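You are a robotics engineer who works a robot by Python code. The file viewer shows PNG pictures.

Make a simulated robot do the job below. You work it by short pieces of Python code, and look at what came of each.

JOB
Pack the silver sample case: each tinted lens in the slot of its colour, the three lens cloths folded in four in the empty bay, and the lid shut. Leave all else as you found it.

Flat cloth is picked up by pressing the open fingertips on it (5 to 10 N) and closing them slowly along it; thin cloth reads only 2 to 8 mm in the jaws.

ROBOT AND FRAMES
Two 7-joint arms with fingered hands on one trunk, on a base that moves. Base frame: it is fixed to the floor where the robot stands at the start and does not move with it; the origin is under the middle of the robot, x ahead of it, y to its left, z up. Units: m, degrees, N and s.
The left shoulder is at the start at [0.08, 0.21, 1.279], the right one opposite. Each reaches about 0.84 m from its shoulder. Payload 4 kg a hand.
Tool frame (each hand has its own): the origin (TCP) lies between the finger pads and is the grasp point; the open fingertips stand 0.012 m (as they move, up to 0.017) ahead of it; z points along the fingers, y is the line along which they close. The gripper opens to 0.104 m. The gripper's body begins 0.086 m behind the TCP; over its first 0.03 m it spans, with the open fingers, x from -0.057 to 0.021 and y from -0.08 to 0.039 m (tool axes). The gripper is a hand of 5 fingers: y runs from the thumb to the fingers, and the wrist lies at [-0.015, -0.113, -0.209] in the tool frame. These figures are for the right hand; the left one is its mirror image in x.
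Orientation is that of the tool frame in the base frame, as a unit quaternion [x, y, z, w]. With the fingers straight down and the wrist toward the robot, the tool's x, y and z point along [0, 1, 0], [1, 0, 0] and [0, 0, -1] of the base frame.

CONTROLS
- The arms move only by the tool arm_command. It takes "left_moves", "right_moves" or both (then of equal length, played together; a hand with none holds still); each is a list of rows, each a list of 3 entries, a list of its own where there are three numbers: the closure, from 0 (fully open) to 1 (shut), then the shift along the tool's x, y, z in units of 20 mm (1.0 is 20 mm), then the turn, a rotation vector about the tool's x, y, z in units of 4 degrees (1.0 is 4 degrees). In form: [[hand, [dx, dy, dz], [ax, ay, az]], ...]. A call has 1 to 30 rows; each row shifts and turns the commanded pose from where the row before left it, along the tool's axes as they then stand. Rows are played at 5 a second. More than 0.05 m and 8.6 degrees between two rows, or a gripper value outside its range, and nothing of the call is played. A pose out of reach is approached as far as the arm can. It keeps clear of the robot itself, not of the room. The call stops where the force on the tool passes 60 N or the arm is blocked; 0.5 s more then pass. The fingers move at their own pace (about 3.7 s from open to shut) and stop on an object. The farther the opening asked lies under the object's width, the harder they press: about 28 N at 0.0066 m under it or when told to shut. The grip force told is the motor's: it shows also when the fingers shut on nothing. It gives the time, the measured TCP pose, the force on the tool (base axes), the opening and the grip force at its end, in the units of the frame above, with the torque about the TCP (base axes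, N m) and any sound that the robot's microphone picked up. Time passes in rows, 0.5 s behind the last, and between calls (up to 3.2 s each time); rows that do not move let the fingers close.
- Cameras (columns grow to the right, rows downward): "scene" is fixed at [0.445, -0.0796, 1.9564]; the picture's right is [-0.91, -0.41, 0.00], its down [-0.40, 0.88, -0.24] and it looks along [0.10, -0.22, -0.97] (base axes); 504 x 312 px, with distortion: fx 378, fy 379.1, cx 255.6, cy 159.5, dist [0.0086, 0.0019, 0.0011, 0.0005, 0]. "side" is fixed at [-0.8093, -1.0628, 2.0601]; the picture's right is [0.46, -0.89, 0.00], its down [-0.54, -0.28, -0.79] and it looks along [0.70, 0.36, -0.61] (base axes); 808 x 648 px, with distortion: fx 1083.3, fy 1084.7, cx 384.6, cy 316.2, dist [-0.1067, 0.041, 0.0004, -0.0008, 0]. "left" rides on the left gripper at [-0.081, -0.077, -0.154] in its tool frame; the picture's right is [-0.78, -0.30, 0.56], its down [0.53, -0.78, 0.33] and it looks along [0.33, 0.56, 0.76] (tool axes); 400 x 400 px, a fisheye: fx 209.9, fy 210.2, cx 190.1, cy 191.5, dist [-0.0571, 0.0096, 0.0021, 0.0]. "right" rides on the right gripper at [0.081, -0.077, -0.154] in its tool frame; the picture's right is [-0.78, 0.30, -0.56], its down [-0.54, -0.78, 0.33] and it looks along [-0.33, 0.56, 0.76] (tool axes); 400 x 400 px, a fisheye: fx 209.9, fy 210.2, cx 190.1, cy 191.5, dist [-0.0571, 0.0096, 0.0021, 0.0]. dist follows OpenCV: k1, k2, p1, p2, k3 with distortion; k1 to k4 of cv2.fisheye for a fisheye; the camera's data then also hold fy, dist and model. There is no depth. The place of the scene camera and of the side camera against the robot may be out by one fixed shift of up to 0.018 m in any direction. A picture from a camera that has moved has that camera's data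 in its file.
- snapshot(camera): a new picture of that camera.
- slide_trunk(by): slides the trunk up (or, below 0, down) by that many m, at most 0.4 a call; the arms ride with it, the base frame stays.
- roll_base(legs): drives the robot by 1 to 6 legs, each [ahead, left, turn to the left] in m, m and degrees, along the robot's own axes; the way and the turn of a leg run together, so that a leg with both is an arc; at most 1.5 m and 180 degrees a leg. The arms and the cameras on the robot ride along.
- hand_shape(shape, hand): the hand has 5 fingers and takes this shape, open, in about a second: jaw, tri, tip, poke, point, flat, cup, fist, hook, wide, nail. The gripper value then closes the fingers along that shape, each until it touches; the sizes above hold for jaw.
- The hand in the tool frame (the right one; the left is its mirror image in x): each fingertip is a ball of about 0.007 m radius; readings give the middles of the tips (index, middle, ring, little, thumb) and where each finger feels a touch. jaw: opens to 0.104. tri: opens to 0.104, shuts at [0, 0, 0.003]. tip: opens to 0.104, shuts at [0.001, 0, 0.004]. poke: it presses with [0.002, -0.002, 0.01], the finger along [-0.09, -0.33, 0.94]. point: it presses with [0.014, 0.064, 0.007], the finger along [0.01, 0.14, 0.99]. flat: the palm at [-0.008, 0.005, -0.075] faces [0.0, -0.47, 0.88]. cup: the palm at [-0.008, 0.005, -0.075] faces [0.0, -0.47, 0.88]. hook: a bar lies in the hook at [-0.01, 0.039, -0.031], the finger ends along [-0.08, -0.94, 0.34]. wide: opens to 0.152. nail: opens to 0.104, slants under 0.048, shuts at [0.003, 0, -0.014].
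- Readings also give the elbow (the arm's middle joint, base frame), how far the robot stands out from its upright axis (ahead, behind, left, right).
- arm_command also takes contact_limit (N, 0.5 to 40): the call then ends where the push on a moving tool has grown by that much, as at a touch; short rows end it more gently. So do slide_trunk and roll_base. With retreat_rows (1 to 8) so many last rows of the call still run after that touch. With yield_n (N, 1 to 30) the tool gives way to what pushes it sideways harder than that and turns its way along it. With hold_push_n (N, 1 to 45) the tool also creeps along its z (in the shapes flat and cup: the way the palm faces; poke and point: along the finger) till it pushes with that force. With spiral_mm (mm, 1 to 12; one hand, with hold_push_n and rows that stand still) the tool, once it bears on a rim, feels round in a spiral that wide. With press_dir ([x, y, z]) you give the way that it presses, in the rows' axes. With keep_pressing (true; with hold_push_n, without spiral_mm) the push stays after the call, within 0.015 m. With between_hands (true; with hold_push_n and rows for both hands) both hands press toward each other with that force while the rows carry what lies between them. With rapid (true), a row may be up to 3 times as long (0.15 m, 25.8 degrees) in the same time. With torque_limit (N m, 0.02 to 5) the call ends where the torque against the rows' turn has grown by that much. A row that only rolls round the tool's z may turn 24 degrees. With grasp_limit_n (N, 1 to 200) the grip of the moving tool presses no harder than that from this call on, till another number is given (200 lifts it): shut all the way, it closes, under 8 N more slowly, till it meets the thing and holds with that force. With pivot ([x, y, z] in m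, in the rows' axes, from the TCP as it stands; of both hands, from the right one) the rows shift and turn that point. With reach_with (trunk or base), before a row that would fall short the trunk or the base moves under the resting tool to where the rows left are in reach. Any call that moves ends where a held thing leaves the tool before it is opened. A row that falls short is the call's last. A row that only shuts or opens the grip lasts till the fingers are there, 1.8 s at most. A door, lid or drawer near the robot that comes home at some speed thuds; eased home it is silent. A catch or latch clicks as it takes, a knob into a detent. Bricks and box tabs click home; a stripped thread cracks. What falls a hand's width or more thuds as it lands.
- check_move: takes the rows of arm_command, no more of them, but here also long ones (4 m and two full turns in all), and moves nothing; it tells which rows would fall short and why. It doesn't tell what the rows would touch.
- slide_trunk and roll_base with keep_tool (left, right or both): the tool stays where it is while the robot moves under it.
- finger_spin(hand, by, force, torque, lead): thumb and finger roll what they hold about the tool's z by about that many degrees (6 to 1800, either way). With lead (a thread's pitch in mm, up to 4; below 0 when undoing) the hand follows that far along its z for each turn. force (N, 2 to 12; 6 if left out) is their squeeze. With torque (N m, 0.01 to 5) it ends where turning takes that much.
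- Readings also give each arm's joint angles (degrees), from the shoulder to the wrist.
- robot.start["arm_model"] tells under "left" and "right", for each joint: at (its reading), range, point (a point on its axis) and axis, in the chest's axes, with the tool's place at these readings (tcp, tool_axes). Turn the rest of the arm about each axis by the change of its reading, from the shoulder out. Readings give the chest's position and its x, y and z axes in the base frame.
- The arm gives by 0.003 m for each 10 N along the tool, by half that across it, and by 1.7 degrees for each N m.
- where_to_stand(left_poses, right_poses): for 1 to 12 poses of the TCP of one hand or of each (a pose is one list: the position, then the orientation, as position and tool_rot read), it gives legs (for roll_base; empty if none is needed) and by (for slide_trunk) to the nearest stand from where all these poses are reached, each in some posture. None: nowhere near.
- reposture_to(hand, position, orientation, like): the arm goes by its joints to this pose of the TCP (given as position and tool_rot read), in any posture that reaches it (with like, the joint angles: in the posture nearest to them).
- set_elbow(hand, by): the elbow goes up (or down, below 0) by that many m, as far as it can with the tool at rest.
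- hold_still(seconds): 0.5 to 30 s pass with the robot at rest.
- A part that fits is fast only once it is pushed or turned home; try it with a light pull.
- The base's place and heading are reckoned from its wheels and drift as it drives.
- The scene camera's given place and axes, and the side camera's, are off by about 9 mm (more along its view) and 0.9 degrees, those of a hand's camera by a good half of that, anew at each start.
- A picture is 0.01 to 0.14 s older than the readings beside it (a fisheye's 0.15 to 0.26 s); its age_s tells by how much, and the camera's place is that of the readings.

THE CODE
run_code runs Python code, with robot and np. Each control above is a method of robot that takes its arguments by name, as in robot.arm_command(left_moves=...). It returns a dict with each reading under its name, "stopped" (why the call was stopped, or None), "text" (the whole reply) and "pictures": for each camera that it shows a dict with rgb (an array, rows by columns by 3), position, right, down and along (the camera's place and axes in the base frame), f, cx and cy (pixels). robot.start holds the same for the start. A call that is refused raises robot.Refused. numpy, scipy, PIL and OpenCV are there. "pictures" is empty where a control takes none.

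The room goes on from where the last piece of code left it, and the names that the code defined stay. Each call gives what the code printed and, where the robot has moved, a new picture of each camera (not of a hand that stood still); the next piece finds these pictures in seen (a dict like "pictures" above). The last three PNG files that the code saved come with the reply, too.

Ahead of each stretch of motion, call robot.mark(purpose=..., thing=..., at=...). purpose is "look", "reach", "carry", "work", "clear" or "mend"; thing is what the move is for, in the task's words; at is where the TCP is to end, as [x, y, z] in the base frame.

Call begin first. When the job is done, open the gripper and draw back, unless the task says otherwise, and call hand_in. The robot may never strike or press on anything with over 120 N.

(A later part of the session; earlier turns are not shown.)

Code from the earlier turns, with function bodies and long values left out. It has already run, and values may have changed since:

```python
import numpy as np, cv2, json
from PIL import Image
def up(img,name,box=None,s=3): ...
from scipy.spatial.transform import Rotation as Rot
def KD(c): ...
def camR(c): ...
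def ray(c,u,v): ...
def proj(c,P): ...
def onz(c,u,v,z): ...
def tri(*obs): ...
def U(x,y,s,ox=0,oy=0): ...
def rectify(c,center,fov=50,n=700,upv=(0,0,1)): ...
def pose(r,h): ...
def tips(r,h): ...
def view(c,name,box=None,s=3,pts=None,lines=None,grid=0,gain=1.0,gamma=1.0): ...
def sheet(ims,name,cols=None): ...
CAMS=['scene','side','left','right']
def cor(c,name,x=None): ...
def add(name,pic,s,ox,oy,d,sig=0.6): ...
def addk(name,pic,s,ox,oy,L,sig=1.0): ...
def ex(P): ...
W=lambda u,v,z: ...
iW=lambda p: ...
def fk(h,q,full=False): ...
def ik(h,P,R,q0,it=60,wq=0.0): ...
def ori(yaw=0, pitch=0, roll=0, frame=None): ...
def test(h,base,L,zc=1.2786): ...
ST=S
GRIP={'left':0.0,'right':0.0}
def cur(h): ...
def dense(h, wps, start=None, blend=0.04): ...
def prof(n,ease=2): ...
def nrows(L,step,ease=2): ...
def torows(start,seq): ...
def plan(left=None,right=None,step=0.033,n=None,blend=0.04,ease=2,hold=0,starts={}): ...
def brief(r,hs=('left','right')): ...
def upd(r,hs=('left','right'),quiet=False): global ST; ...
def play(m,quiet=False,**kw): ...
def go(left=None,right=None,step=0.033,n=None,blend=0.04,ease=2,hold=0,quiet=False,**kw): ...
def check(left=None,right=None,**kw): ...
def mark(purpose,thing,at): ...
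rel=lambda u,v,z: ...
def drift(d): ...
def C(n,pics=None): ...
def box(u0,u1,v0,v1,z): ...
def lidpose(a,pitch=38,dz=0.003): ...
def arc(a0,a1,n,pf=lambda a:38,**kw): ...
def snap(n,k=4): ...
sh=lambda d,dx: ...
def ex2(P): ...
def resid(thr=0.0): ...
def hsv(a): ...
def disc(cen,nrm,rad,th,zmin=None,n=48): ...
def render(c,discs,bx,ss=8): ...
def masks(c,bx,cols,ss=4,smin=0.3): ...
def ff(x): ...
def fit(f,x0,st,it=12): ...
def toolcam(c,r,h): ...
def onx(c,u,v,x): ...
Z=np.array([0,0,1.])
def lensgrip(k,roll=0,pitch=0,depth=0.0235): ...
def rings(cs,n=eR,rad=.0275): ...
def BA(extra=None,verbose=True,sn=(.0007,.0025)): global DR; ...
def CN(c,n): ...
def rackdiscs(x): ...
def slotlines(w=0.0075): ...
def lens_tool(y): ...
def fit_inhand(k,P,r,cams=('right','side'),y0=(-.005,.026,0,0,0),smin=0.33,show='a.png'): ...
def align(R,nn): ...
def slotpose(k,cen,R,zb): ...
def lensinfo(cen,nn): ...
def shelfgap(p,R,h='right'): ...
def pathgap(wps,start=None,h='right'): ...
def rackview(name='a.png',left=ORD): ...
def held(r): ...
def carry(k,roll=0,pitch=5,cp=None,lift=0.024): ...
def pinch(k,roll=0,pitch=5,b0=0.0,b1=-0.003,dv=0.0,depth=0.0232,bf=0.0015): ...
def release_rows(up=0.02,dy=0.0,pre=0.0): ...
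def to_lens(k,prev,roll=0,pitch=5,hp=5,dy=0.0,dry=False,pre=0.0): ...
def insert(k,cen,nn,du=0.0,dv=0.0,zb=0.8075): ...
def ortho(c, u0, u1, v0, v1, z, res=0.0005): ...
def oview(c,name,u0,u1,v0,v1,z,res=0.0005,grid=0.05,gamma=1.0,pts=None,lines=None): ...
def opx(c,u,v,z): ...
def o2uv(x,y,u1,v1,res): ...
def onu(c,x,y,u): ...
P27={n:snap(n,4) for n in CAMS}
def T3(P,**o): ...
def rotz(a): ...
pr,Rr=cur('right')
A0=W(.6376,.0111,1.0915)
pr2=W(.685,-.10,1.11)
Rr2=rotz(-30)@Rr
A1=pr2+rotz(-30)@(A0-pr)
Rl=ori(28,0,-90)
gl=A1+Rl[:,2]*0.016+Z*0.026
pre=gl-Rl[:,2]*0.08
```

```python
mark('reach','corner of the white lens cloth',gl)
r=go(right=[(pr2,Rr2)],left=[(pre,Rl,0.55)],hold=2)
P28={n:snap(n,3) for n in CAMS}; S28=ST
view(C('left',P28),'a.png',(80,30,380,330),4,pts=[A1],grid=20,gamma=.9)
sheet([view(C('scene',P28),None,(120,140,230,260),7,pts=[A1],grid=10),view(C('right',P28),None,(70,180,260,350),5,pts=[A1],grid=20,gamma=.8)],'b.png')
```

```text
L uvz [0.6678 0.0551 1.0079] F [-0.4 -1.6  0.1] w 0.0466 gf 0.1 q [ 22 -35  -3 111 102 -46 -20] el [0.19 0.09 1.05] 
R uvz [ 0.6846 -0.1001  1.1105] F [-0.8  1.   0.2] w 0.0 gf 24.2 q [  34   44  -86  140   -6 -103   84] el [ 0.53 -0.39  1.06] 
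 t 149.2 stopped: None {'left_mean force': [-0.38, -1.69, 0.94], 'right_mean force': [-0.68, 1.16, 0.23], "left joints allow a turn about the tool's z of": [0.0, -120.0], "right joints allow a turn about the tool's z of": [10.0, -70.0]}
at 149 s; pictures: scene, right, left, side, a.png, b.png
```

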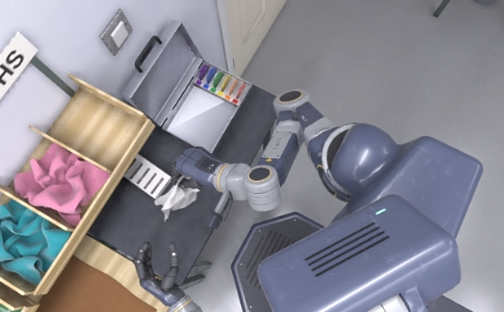

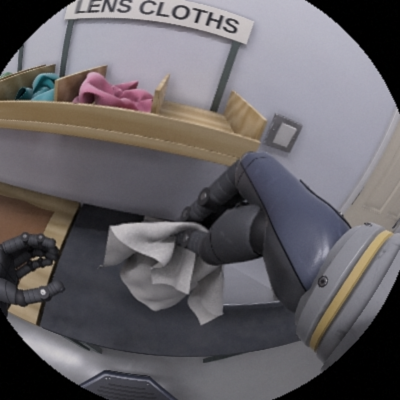

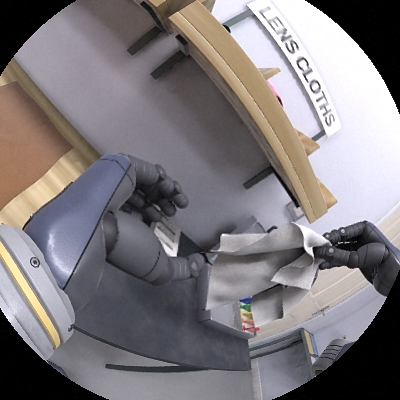

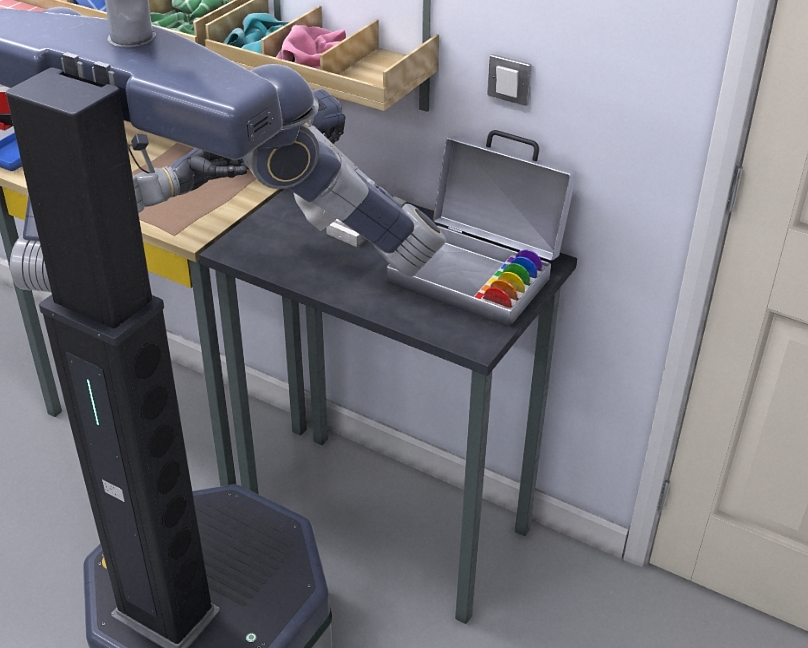

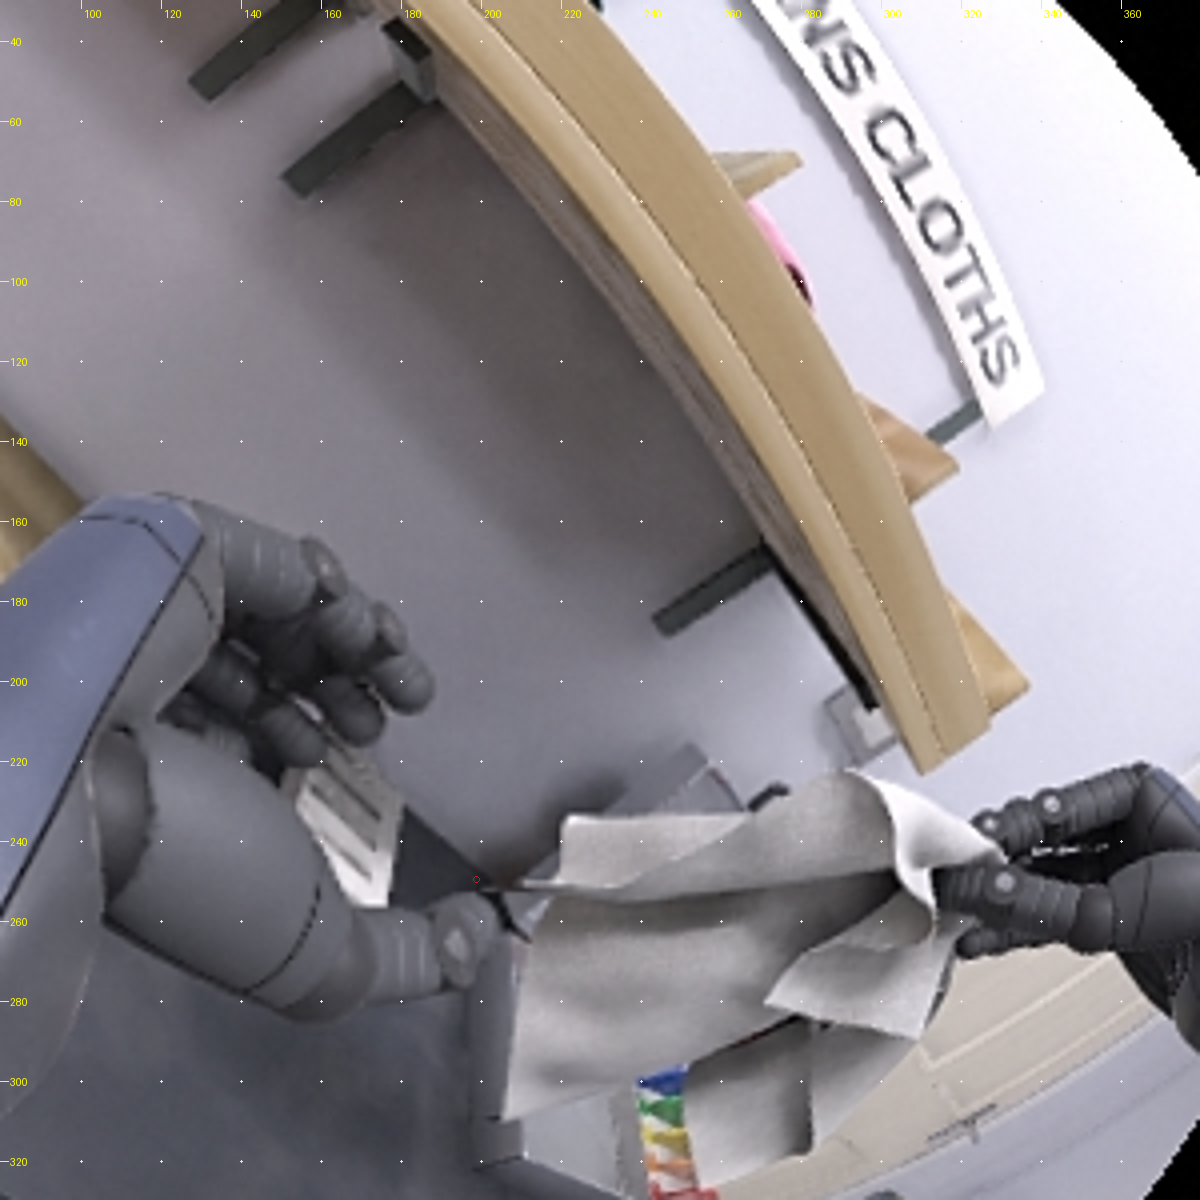

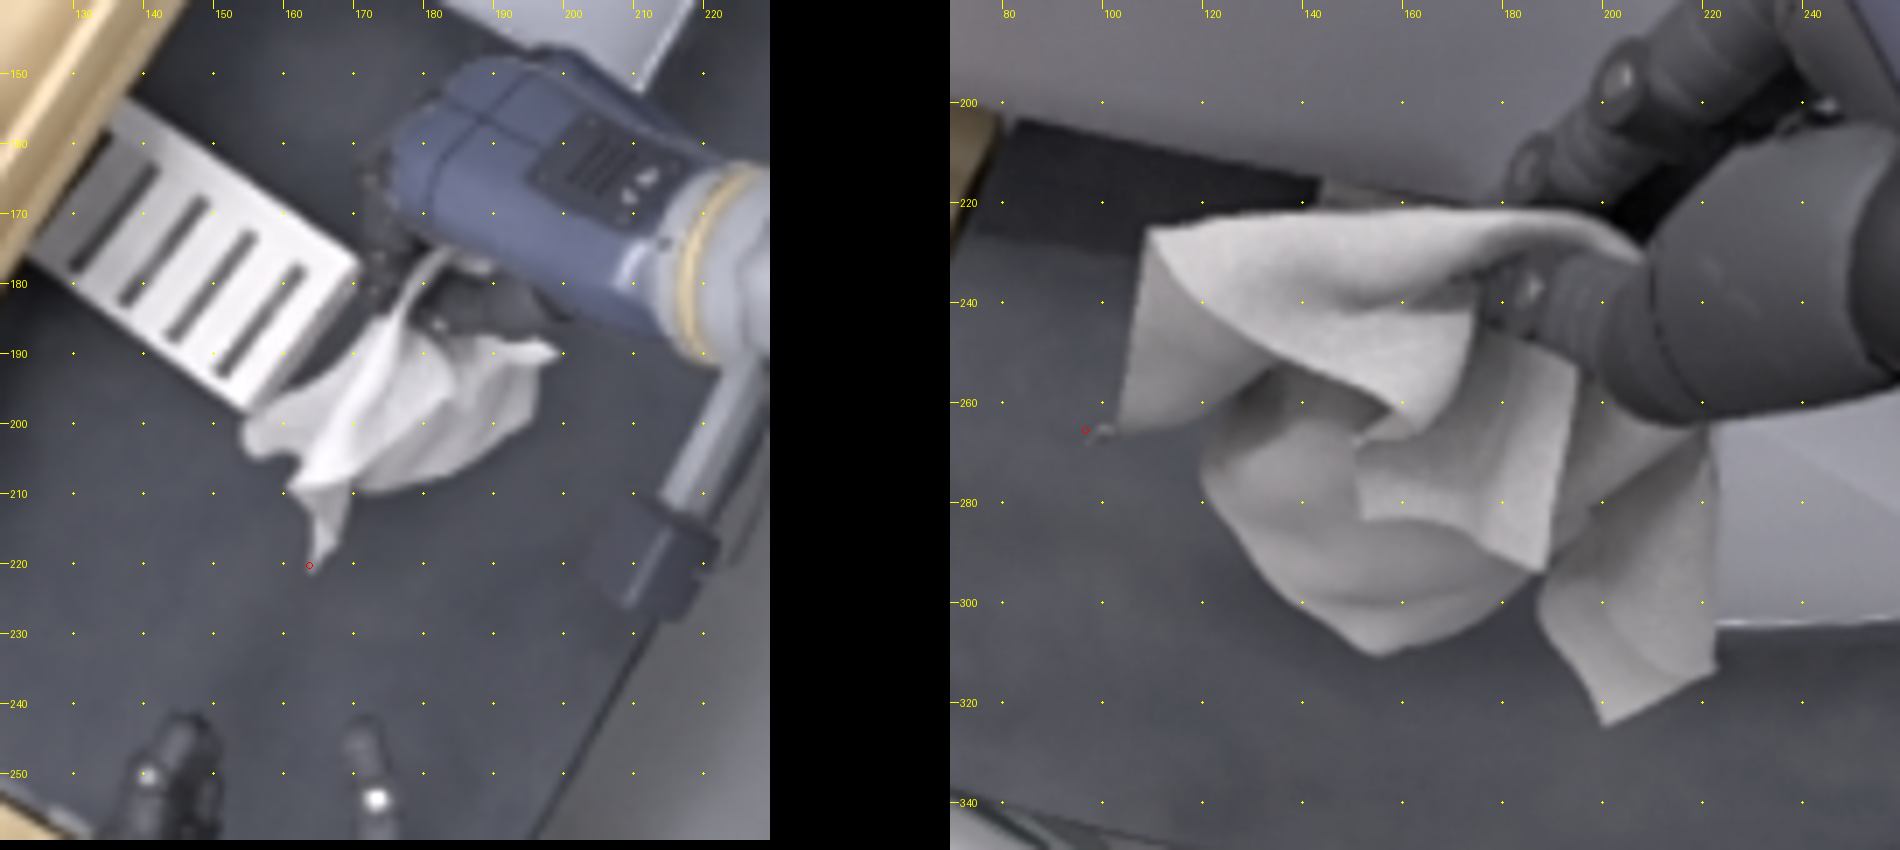

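```python
print('A',*T3(P28,scene=(163.8,221.5),right=(97,268),left=(199.5,252)))
print('b',*T3(P28,scene=(160.5,209),right=(109,225),left=(292,222)))
print('f',*T3(P28,scene=(156,205),left=(221.5,233.5)))
print('k',*T3(P28,scene=(167.5,217.3),right=(103,266),left=(234,251)))
print('e',*T3(P28,right=(155,310.5),left=(205,309)))
print('c',*T3(P28,right=(163,266),left=(312,263),scene=(184,196)))
print('g',*T3(P28,right=(151.5,283),left=(271,280)))
print('d',*T3(P28,right=(188.5,294),left=(309.5,289),scene=(199.5,190)))
sheet([Image.fromarray(rectify(C('left',P28),A1+Z*0.03,45,800)),Image.fromarray(rectify(C('right',P28),A1+Z*0.03,45,800))],'a.png')
```

```text
A [ 0.6951 -0.0018  0.9817] [0.0025 0.0014 0.0012]
b [ 0.688  -0.0262  1.0921] [0.0027 0.001  0.0018]
f [ 0.7306 -0.0259  1.0029] [0.0003 0.0003]
k [ 0.6826 -0.0161  1.0191] [0.0026 0.0027 0.0008]
e [ 0.667  -0.0955  0.9217] [0.0018 0.0018]
c [ 0.6556 -0.0792  1.0912] [0.0042 0.0005 0.0044]
g [ 0.6616 -0.0782  1.0359] [0.0004 0.0004]
d [ 0.6363 -0.1076  1.0751] [0.0021 0.0005 0.0017]
at 149 s; pictures: a.png
```

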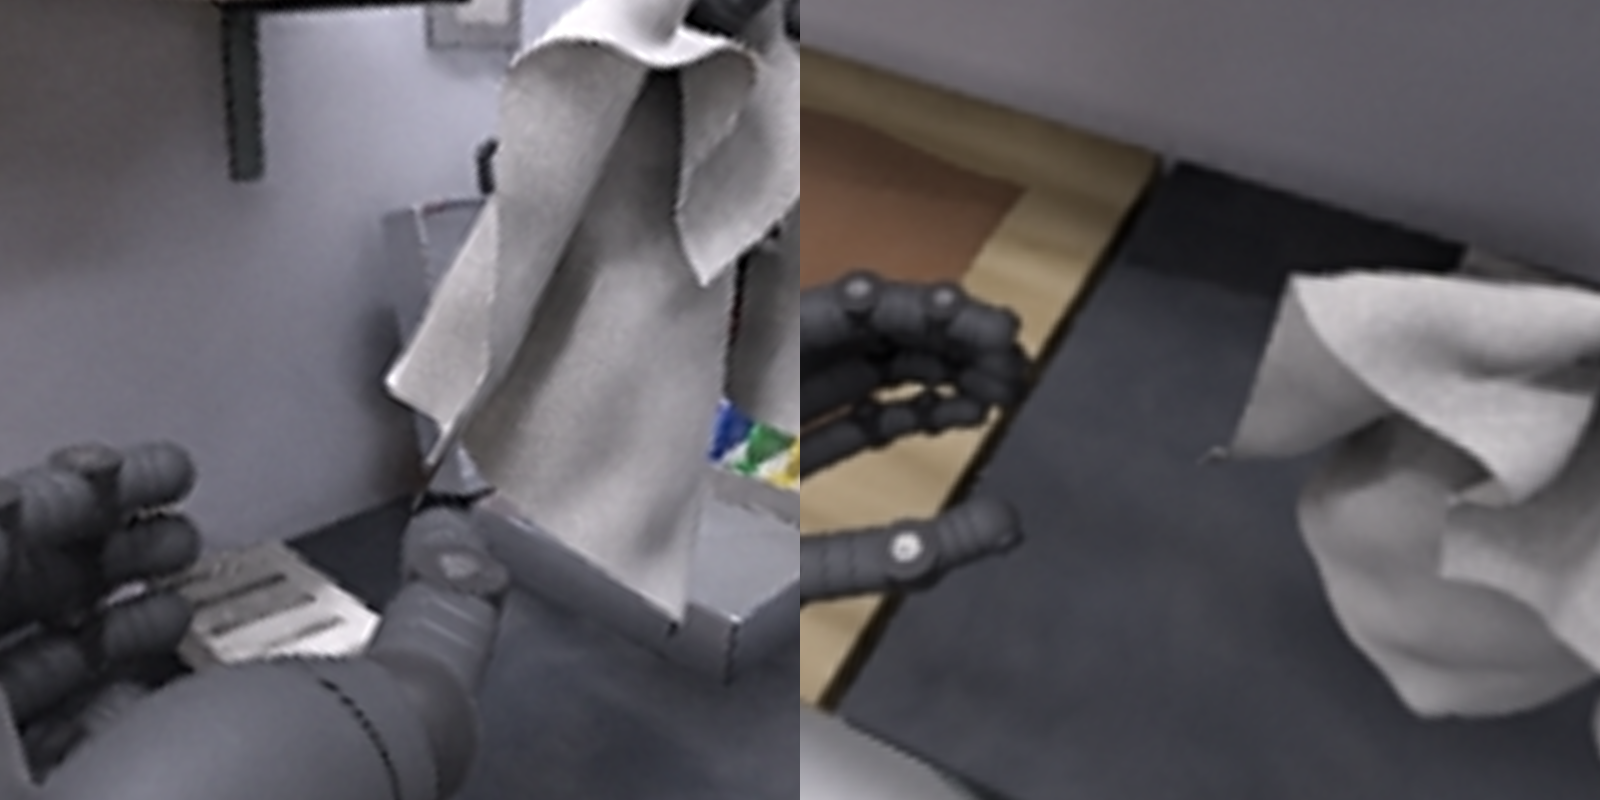

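```python
gl=W(.700,-.017,1.002)
r=go(left=[(gl-Rl[:,2]*0.03,Rl,0.62),(gl,Rl,0.62)],step=0.018)
Pa={n:snap(n,2) for n in ['left','right','scene']}
r=play({'left_moves':[[1.0,[0,0,0],[0,0,0]]]*2},grasp_limit_n=25)
Pb={n:snap(n,2) for n in ['left','right','scene']}
sheet([Image.fromarray(rectify(C(n,P),gl,f,600)) for P in (Pa,Pb) for n,f in (('left',45),('right',40),('scene',10))],'a.png',3)
```

```text
L uvz [ 0.6995 -0.0177  1.0028] F [-1.  -2.3  2.8] w 0.0398 gf 0.1 q [ 24 -32 -22 107 102 -31 -26] el [0.2  0.09 1.03] 
 t 150.8 stopped: None {"left joints allow a turn about the tool's z of": [0.0, 0.0]}
L uvz [ 0.6994 -0.0174  1.003 ] F [-1.4 -3.1  1.7] w 0.0 gf 25.3 q [ 24 -32 -21 107 101 -31 -26] el [0.2  0.09 1.03] 
 t 153.5 stopped: None {'left_mean force': [-1.11, -2.0, 2.78], 'right_mean force': [-0.78, 1.13, -0.02], "left joints allow a turn about the tool's z of": [0.0, 0.0]}
at 154 s; pictures: scene, left, side, a.png
```

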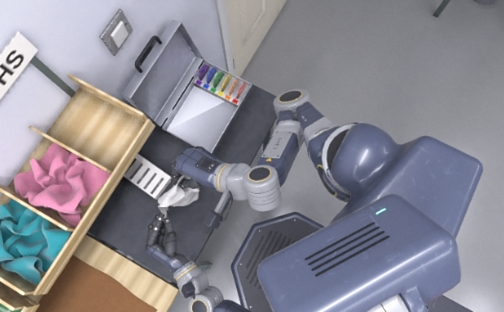

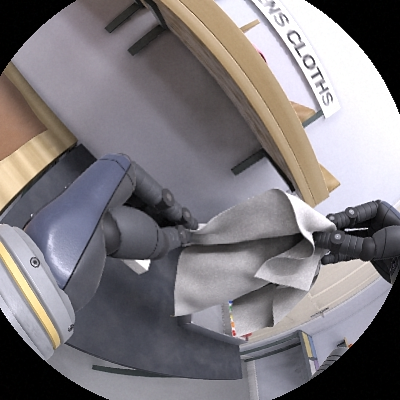

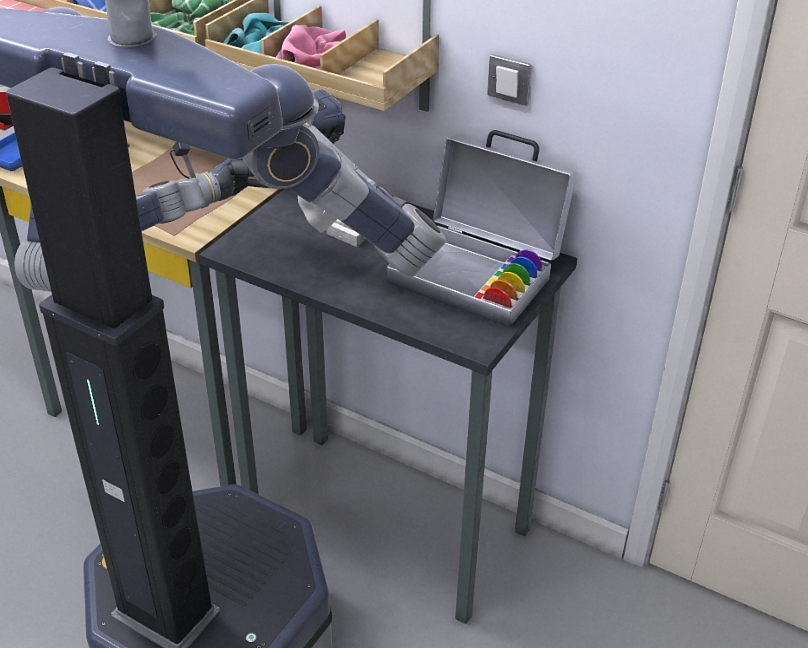

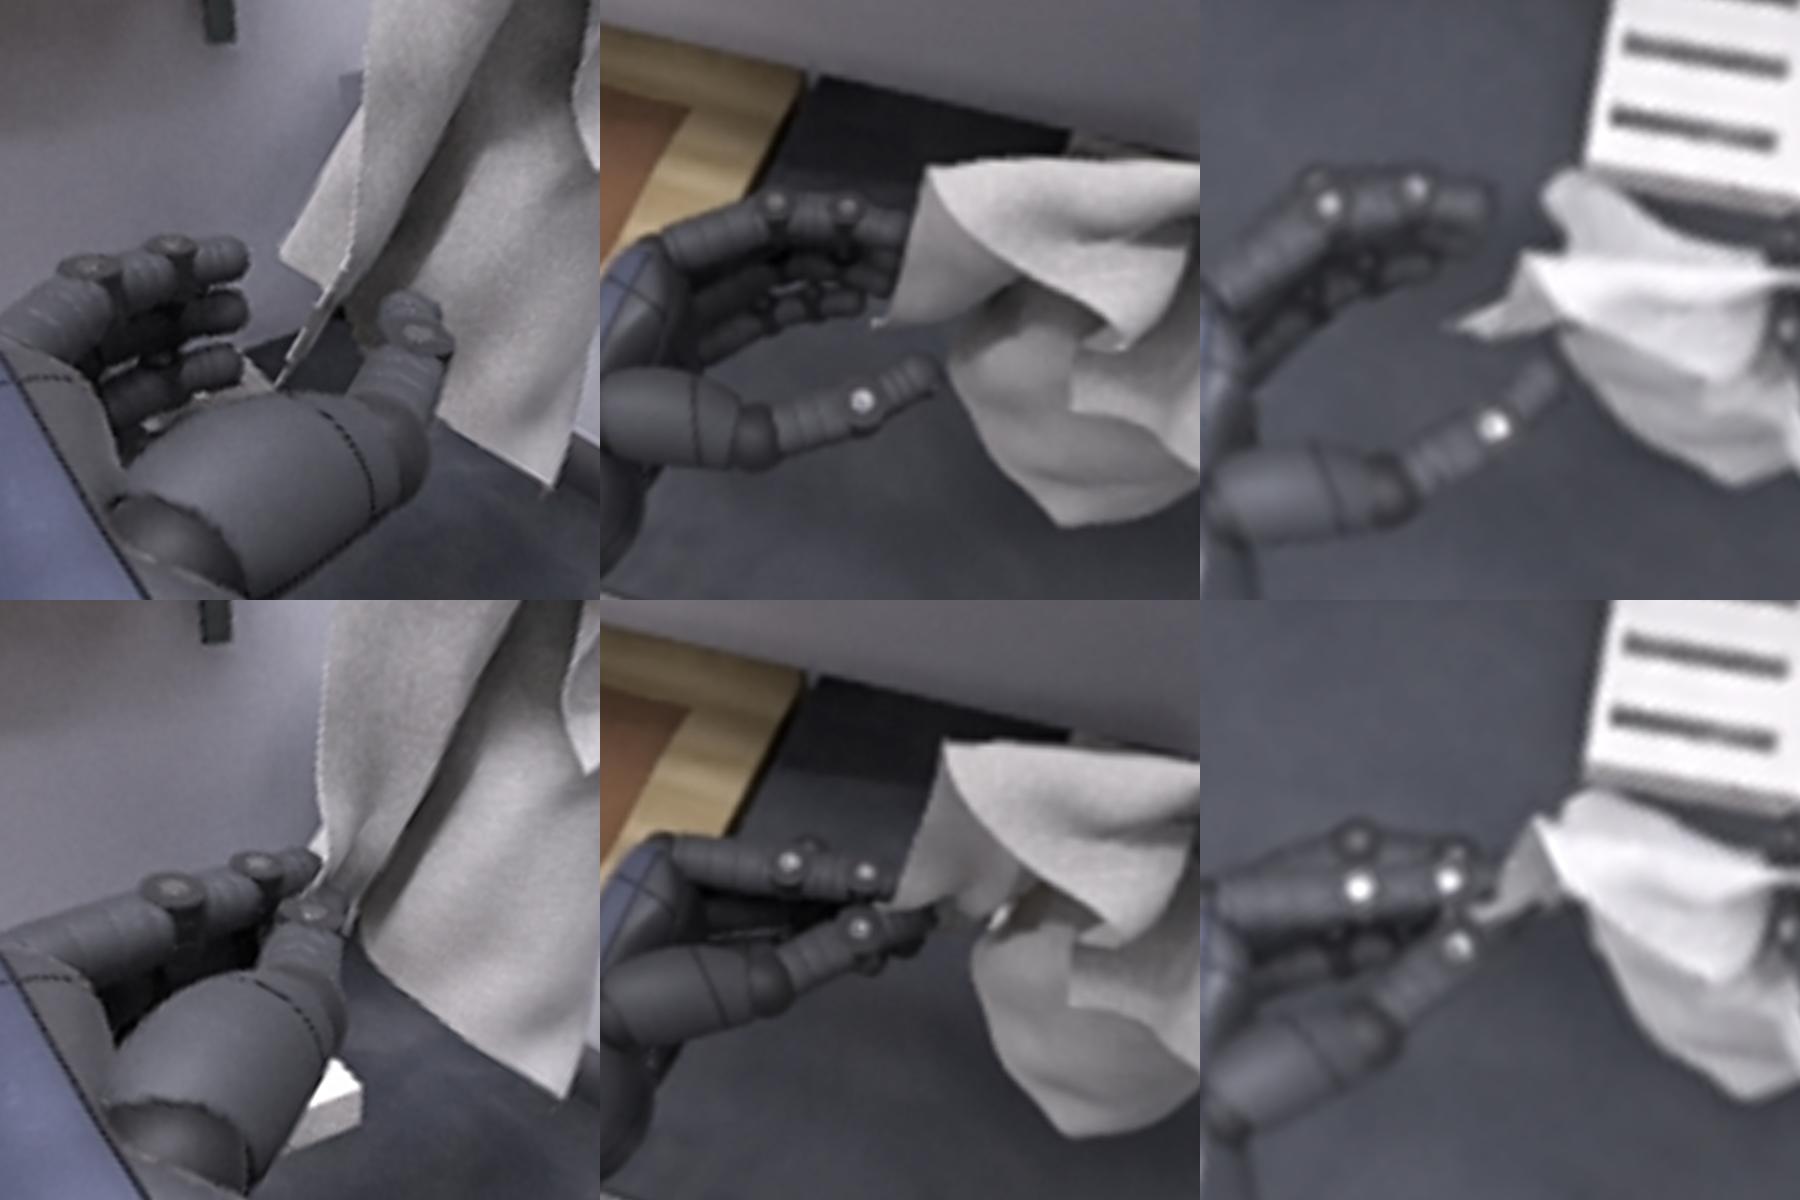

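```python
Ll=[(W(.69,.02,1.10),ori(15,10,-55)),(W(.685,.03,1.19),ori(0,15,-20))]
Lr=[(W(.68,-.11,1.10),ori(-8,15,30)),(W(.68,-.09,1.10),ori(0,10,40))]
m=plan(left=Ll,right=Lr,hold=1)
print(robot.check_move(**m)['text'][:300])
mark('work','white lens cloth',Ll[-1][0])
r=play(m)
P29={n:snap(n,2) for n in CAMS}; S29=ST
sheet([view(C('left',P29),None,s=2.2),view(C('right',P29),None,s=2.2)],'a.png')
```

```text
every row is in reach
left fingertips at the last pose, as now bent (base frame): [[0.687, -0.032, 1.189], [0.69, -0.014, 1.182], [0.689, 0.001, 1.18], [0.692, 0.02, 1.187], [0.684, -0.022, 1.185]]
right fingertips at the last pose, as now bent (base frame): [[0.673, -0.136, 1.101], [0.673, -0.149, 
L uvz [0.685  0.03   1.1892] F [ 0.1 -2.3 -1.7] w 0.0 gf 24.8 q [  24   54  -39  138   34 -115   58] el [0.57 0.27 1.09] 
R uvz [ 0.6804 -0.09    1.1004] F [-1.9  2.7  2.3] w 0.0 gf 25.4 q [ 67  42 -90 137  32 -66  68] el [ 0.43 -0.46  1.06] 
 t 157.2 stopped: None {"left joints allow a turn about the tool's z of": [250.0, -80.0], "right joints allow a turn about the tool's z of": [90.0, -40.0]}
at 159 s; pictures: scene, right, left, side, a.png
```

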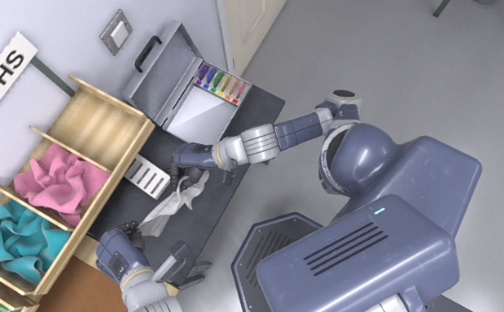

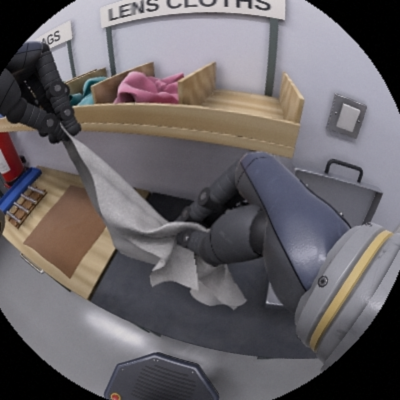

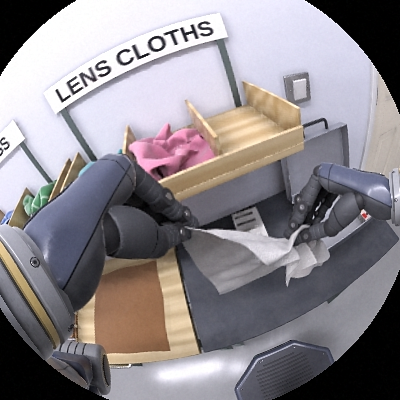

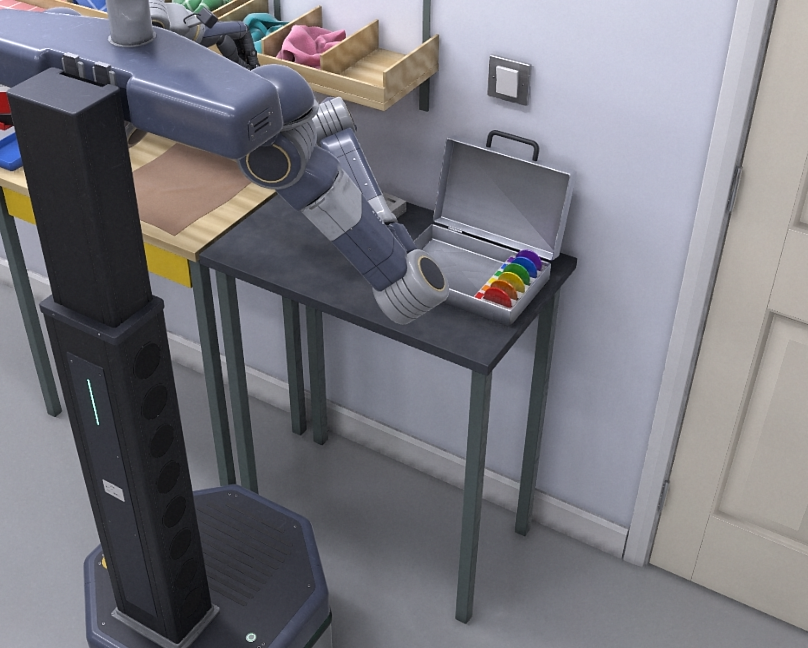

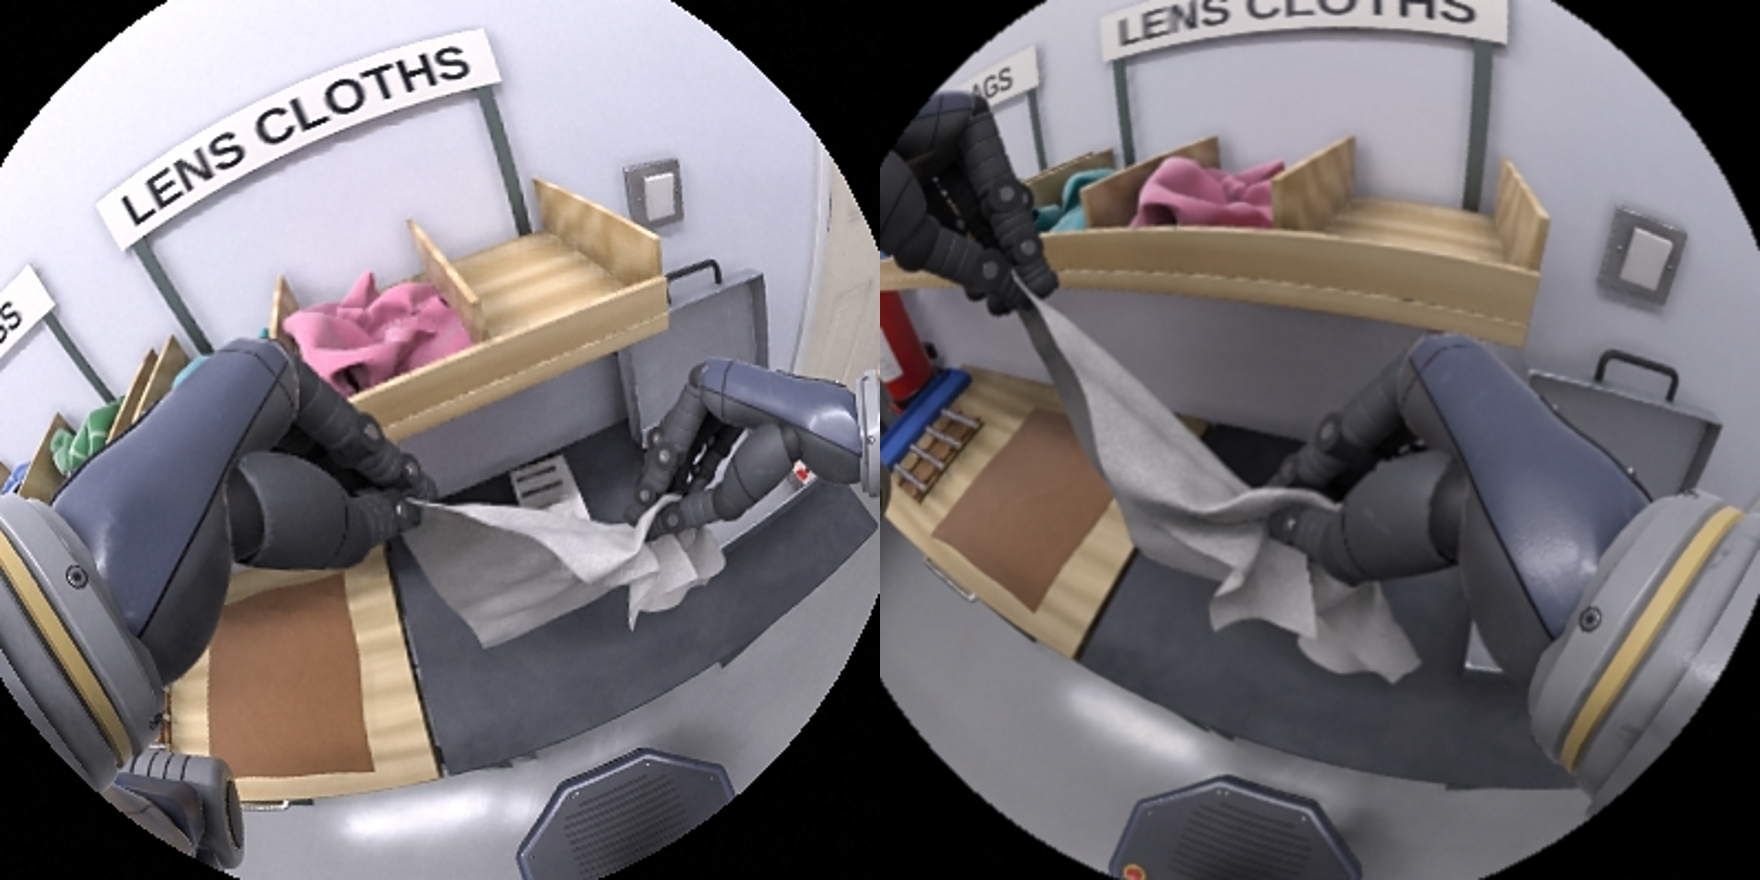

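```python
p,R=cur('right')
mark('reach','second corner of the white lens cloth',W(.68,-.06,.97))
Rr=ori(-15,0,80)
m0=torows((p,R),[(p,R,0.75),(p,R,0.7)]); GRIP['right']=0.7
m1=plan(right=[(p-R[:,2]*0.04,R,0.6),(W(.665,-.16,.99),Rr,0.55)],hold=2)
print(robot.check_move(right_moves=m0+m1['right_moves'])['text'][:200])
r=play({'right_moves':m0+m1['right_moves']})
P30={n:snap(n,3) for n in CAMS}; S30=ST
sheet([Image.fromarray(rectify(C('right',P30),W(.68,0,1.0),75,900)),Image.fromarray(rectify(C('left',P30),W(.68,0,1.0),50,900))],'a.png')
sheet([view(C('scene',P30),None,(100,160,220,280),7,grid=10),view(C('side',P30),None,(220,100,400,280),5,grid=20)],'b.png')
```

```text
every row is in reach
right fingertips at the last pose, as now bent (base frame): [[0.654, -0.208, 0.996], [0.653, -0.211, 0.979], [0.648, -0.215, 0.963], [0.645, -0.23, 0.95], [0.645, -0.207, 0.989]
R uvz [ 0.6644 -0.1602  0.9892] F [-0.4 -0.1  1. ] w 0.0456 gf 0.1 q [  99   61 -146  111   51   23   69] el [ 0.31 -0.53  1.15] 
 t 162.5 stopped: None {'left_mean force': [-1.0, -2.49, -0.72], 'right_mean force': [-0.9, -0.21, 0.94], "right joints allow a turn about the tool's z of": [200.0, -360.0]}
at 164 s; pictures: scene, right, side, a.png, b.png
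```

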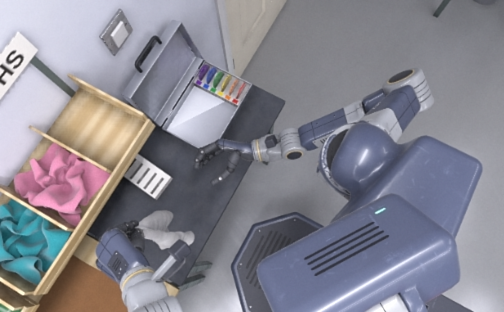

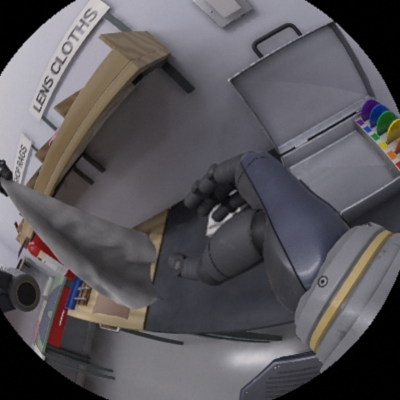

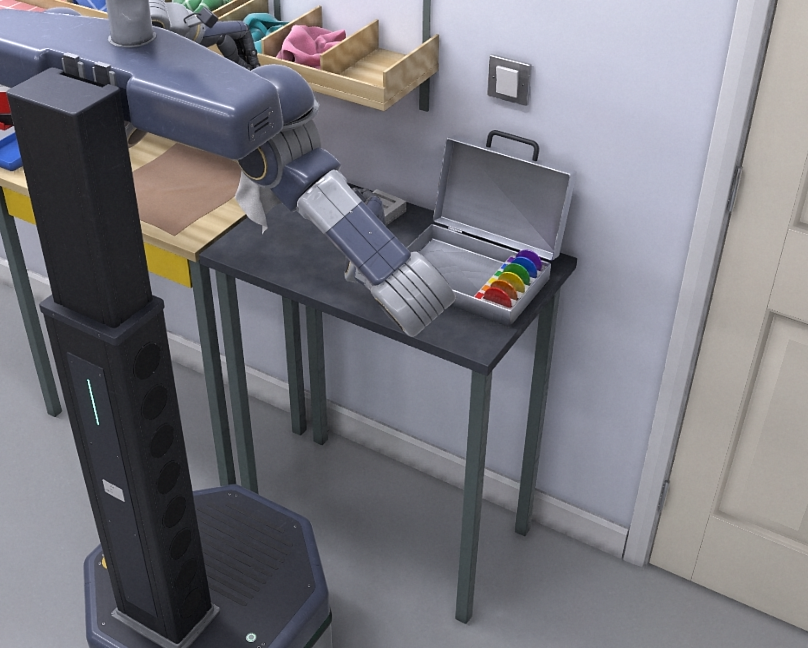

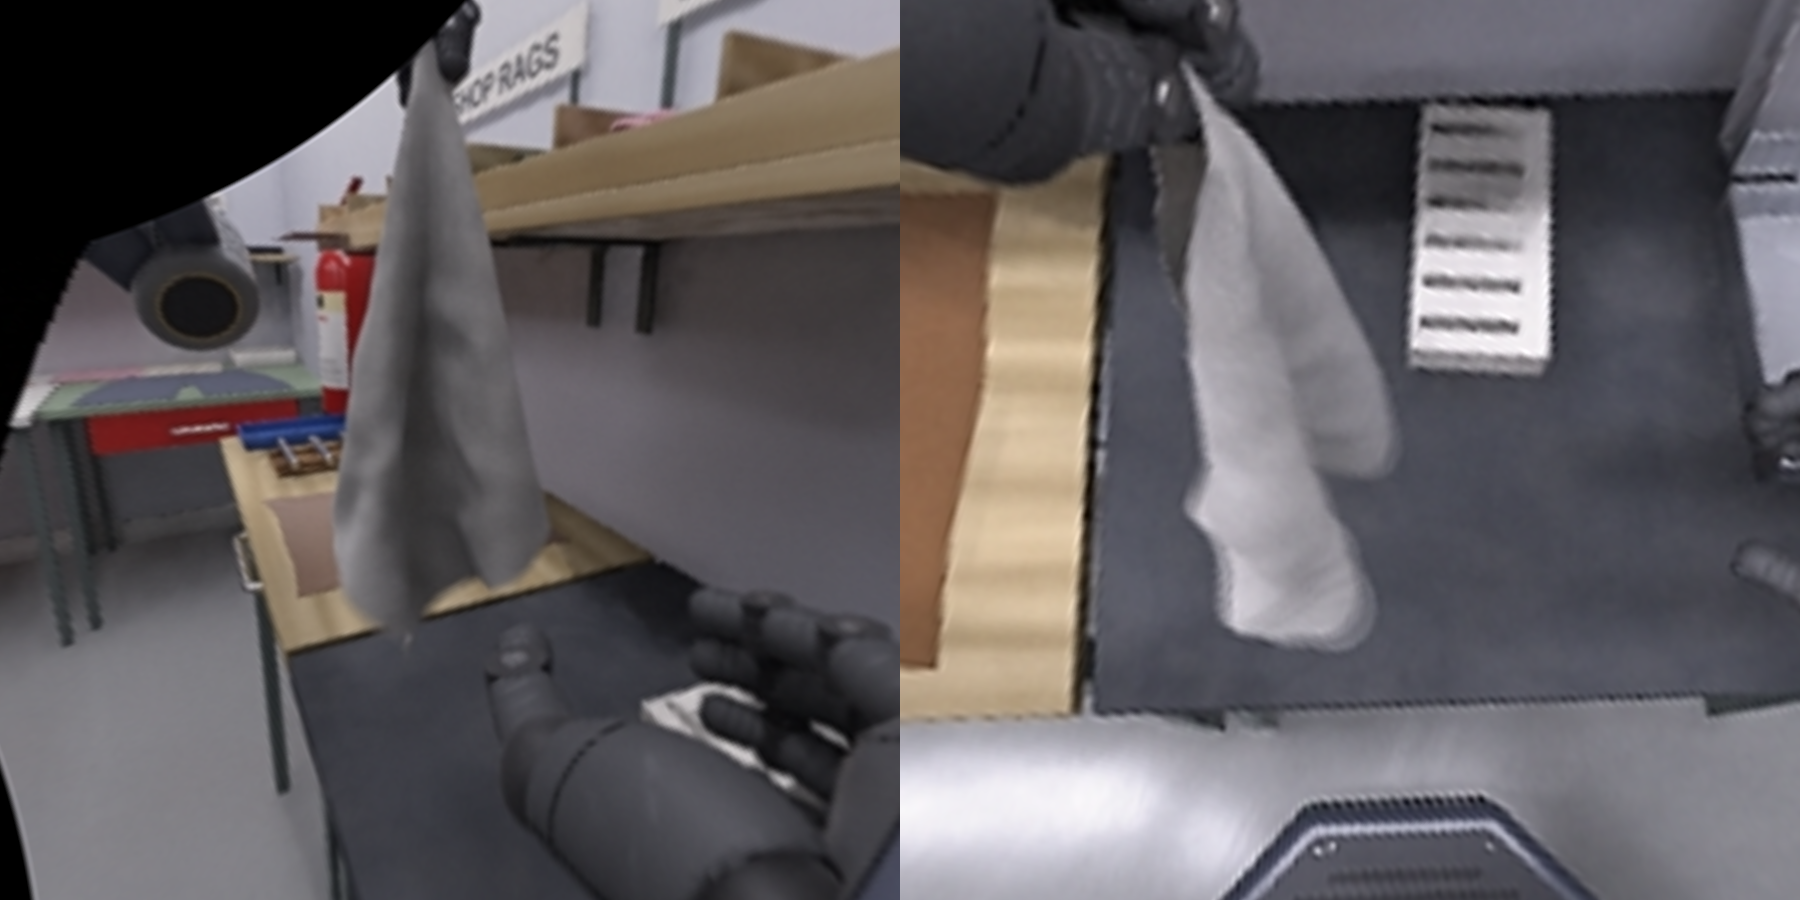

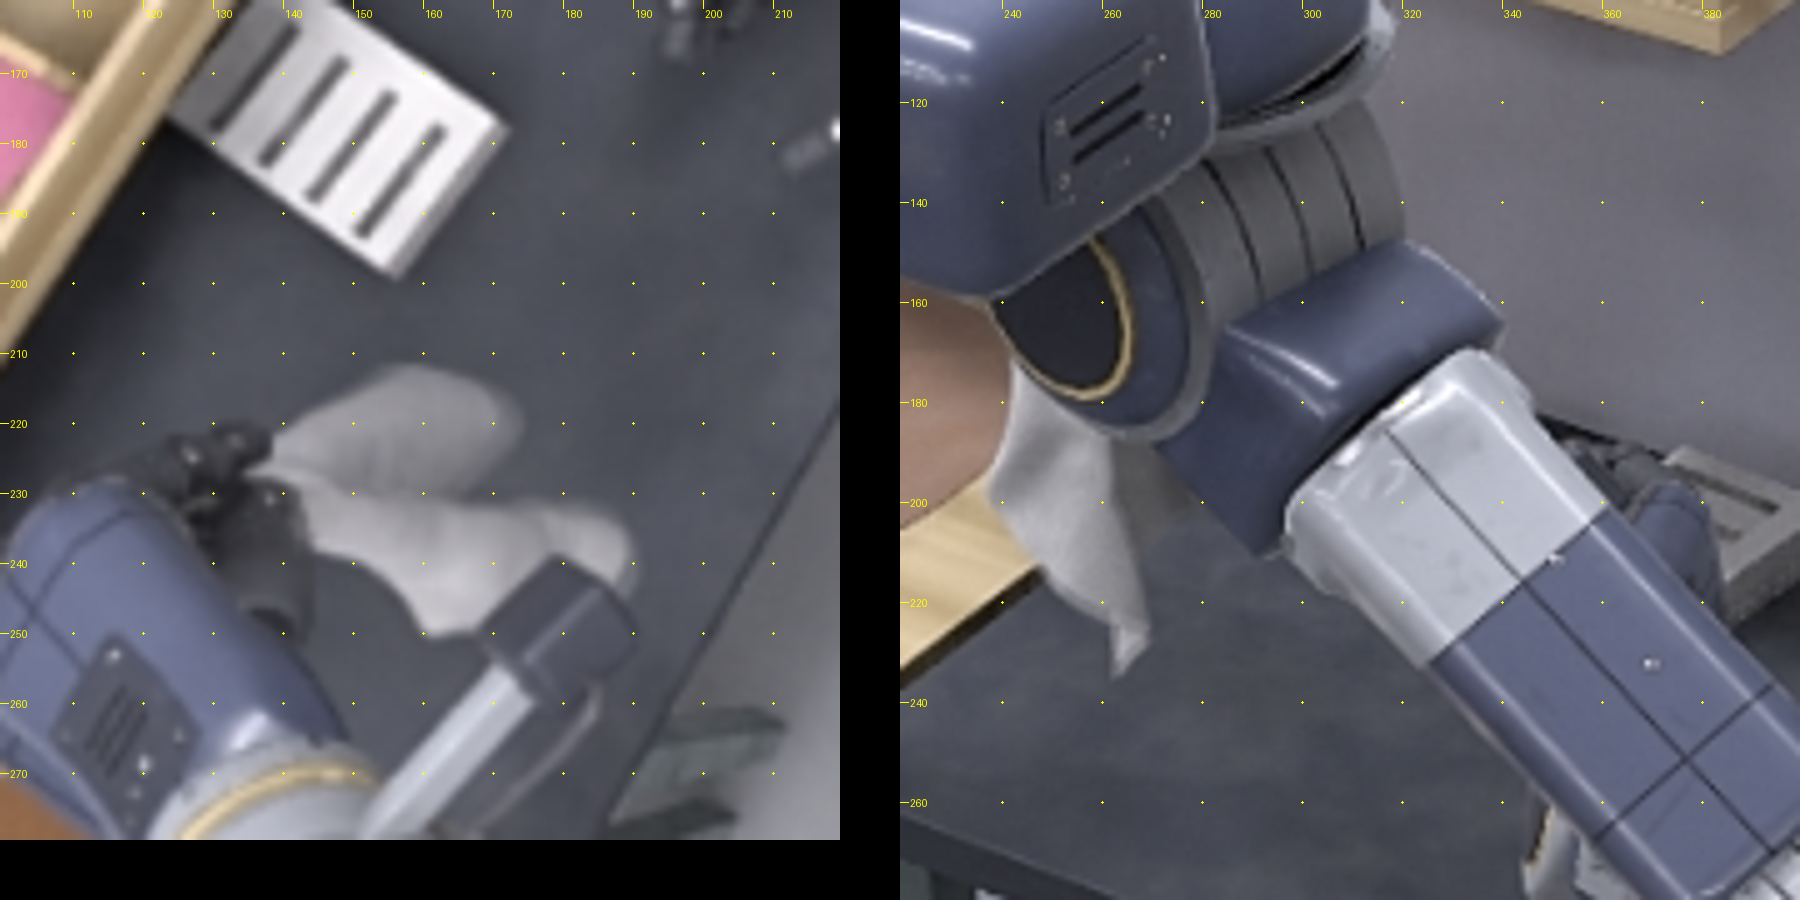

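```python
upd(robot.hold_still(seconds=1.5),quiet=True)
P30={n:snap(n,2) for n in CAMS}; S30=ST
sheet([view(C('right',P30),None,(0,160,200,340),5,grid=10,gamma=.8),view(C('left',P30),None,(160,210,280,340),7,grid=10)],'a.png')
sheet([view(C('scene',P30),None,(100,190,220,280),8,grid=10),view(C('side',P30),None,(220,150,310,250),8,grid=10)],'b.png')
```

```text
at 167 s; pictures: scene, side, a.png, b.png
```

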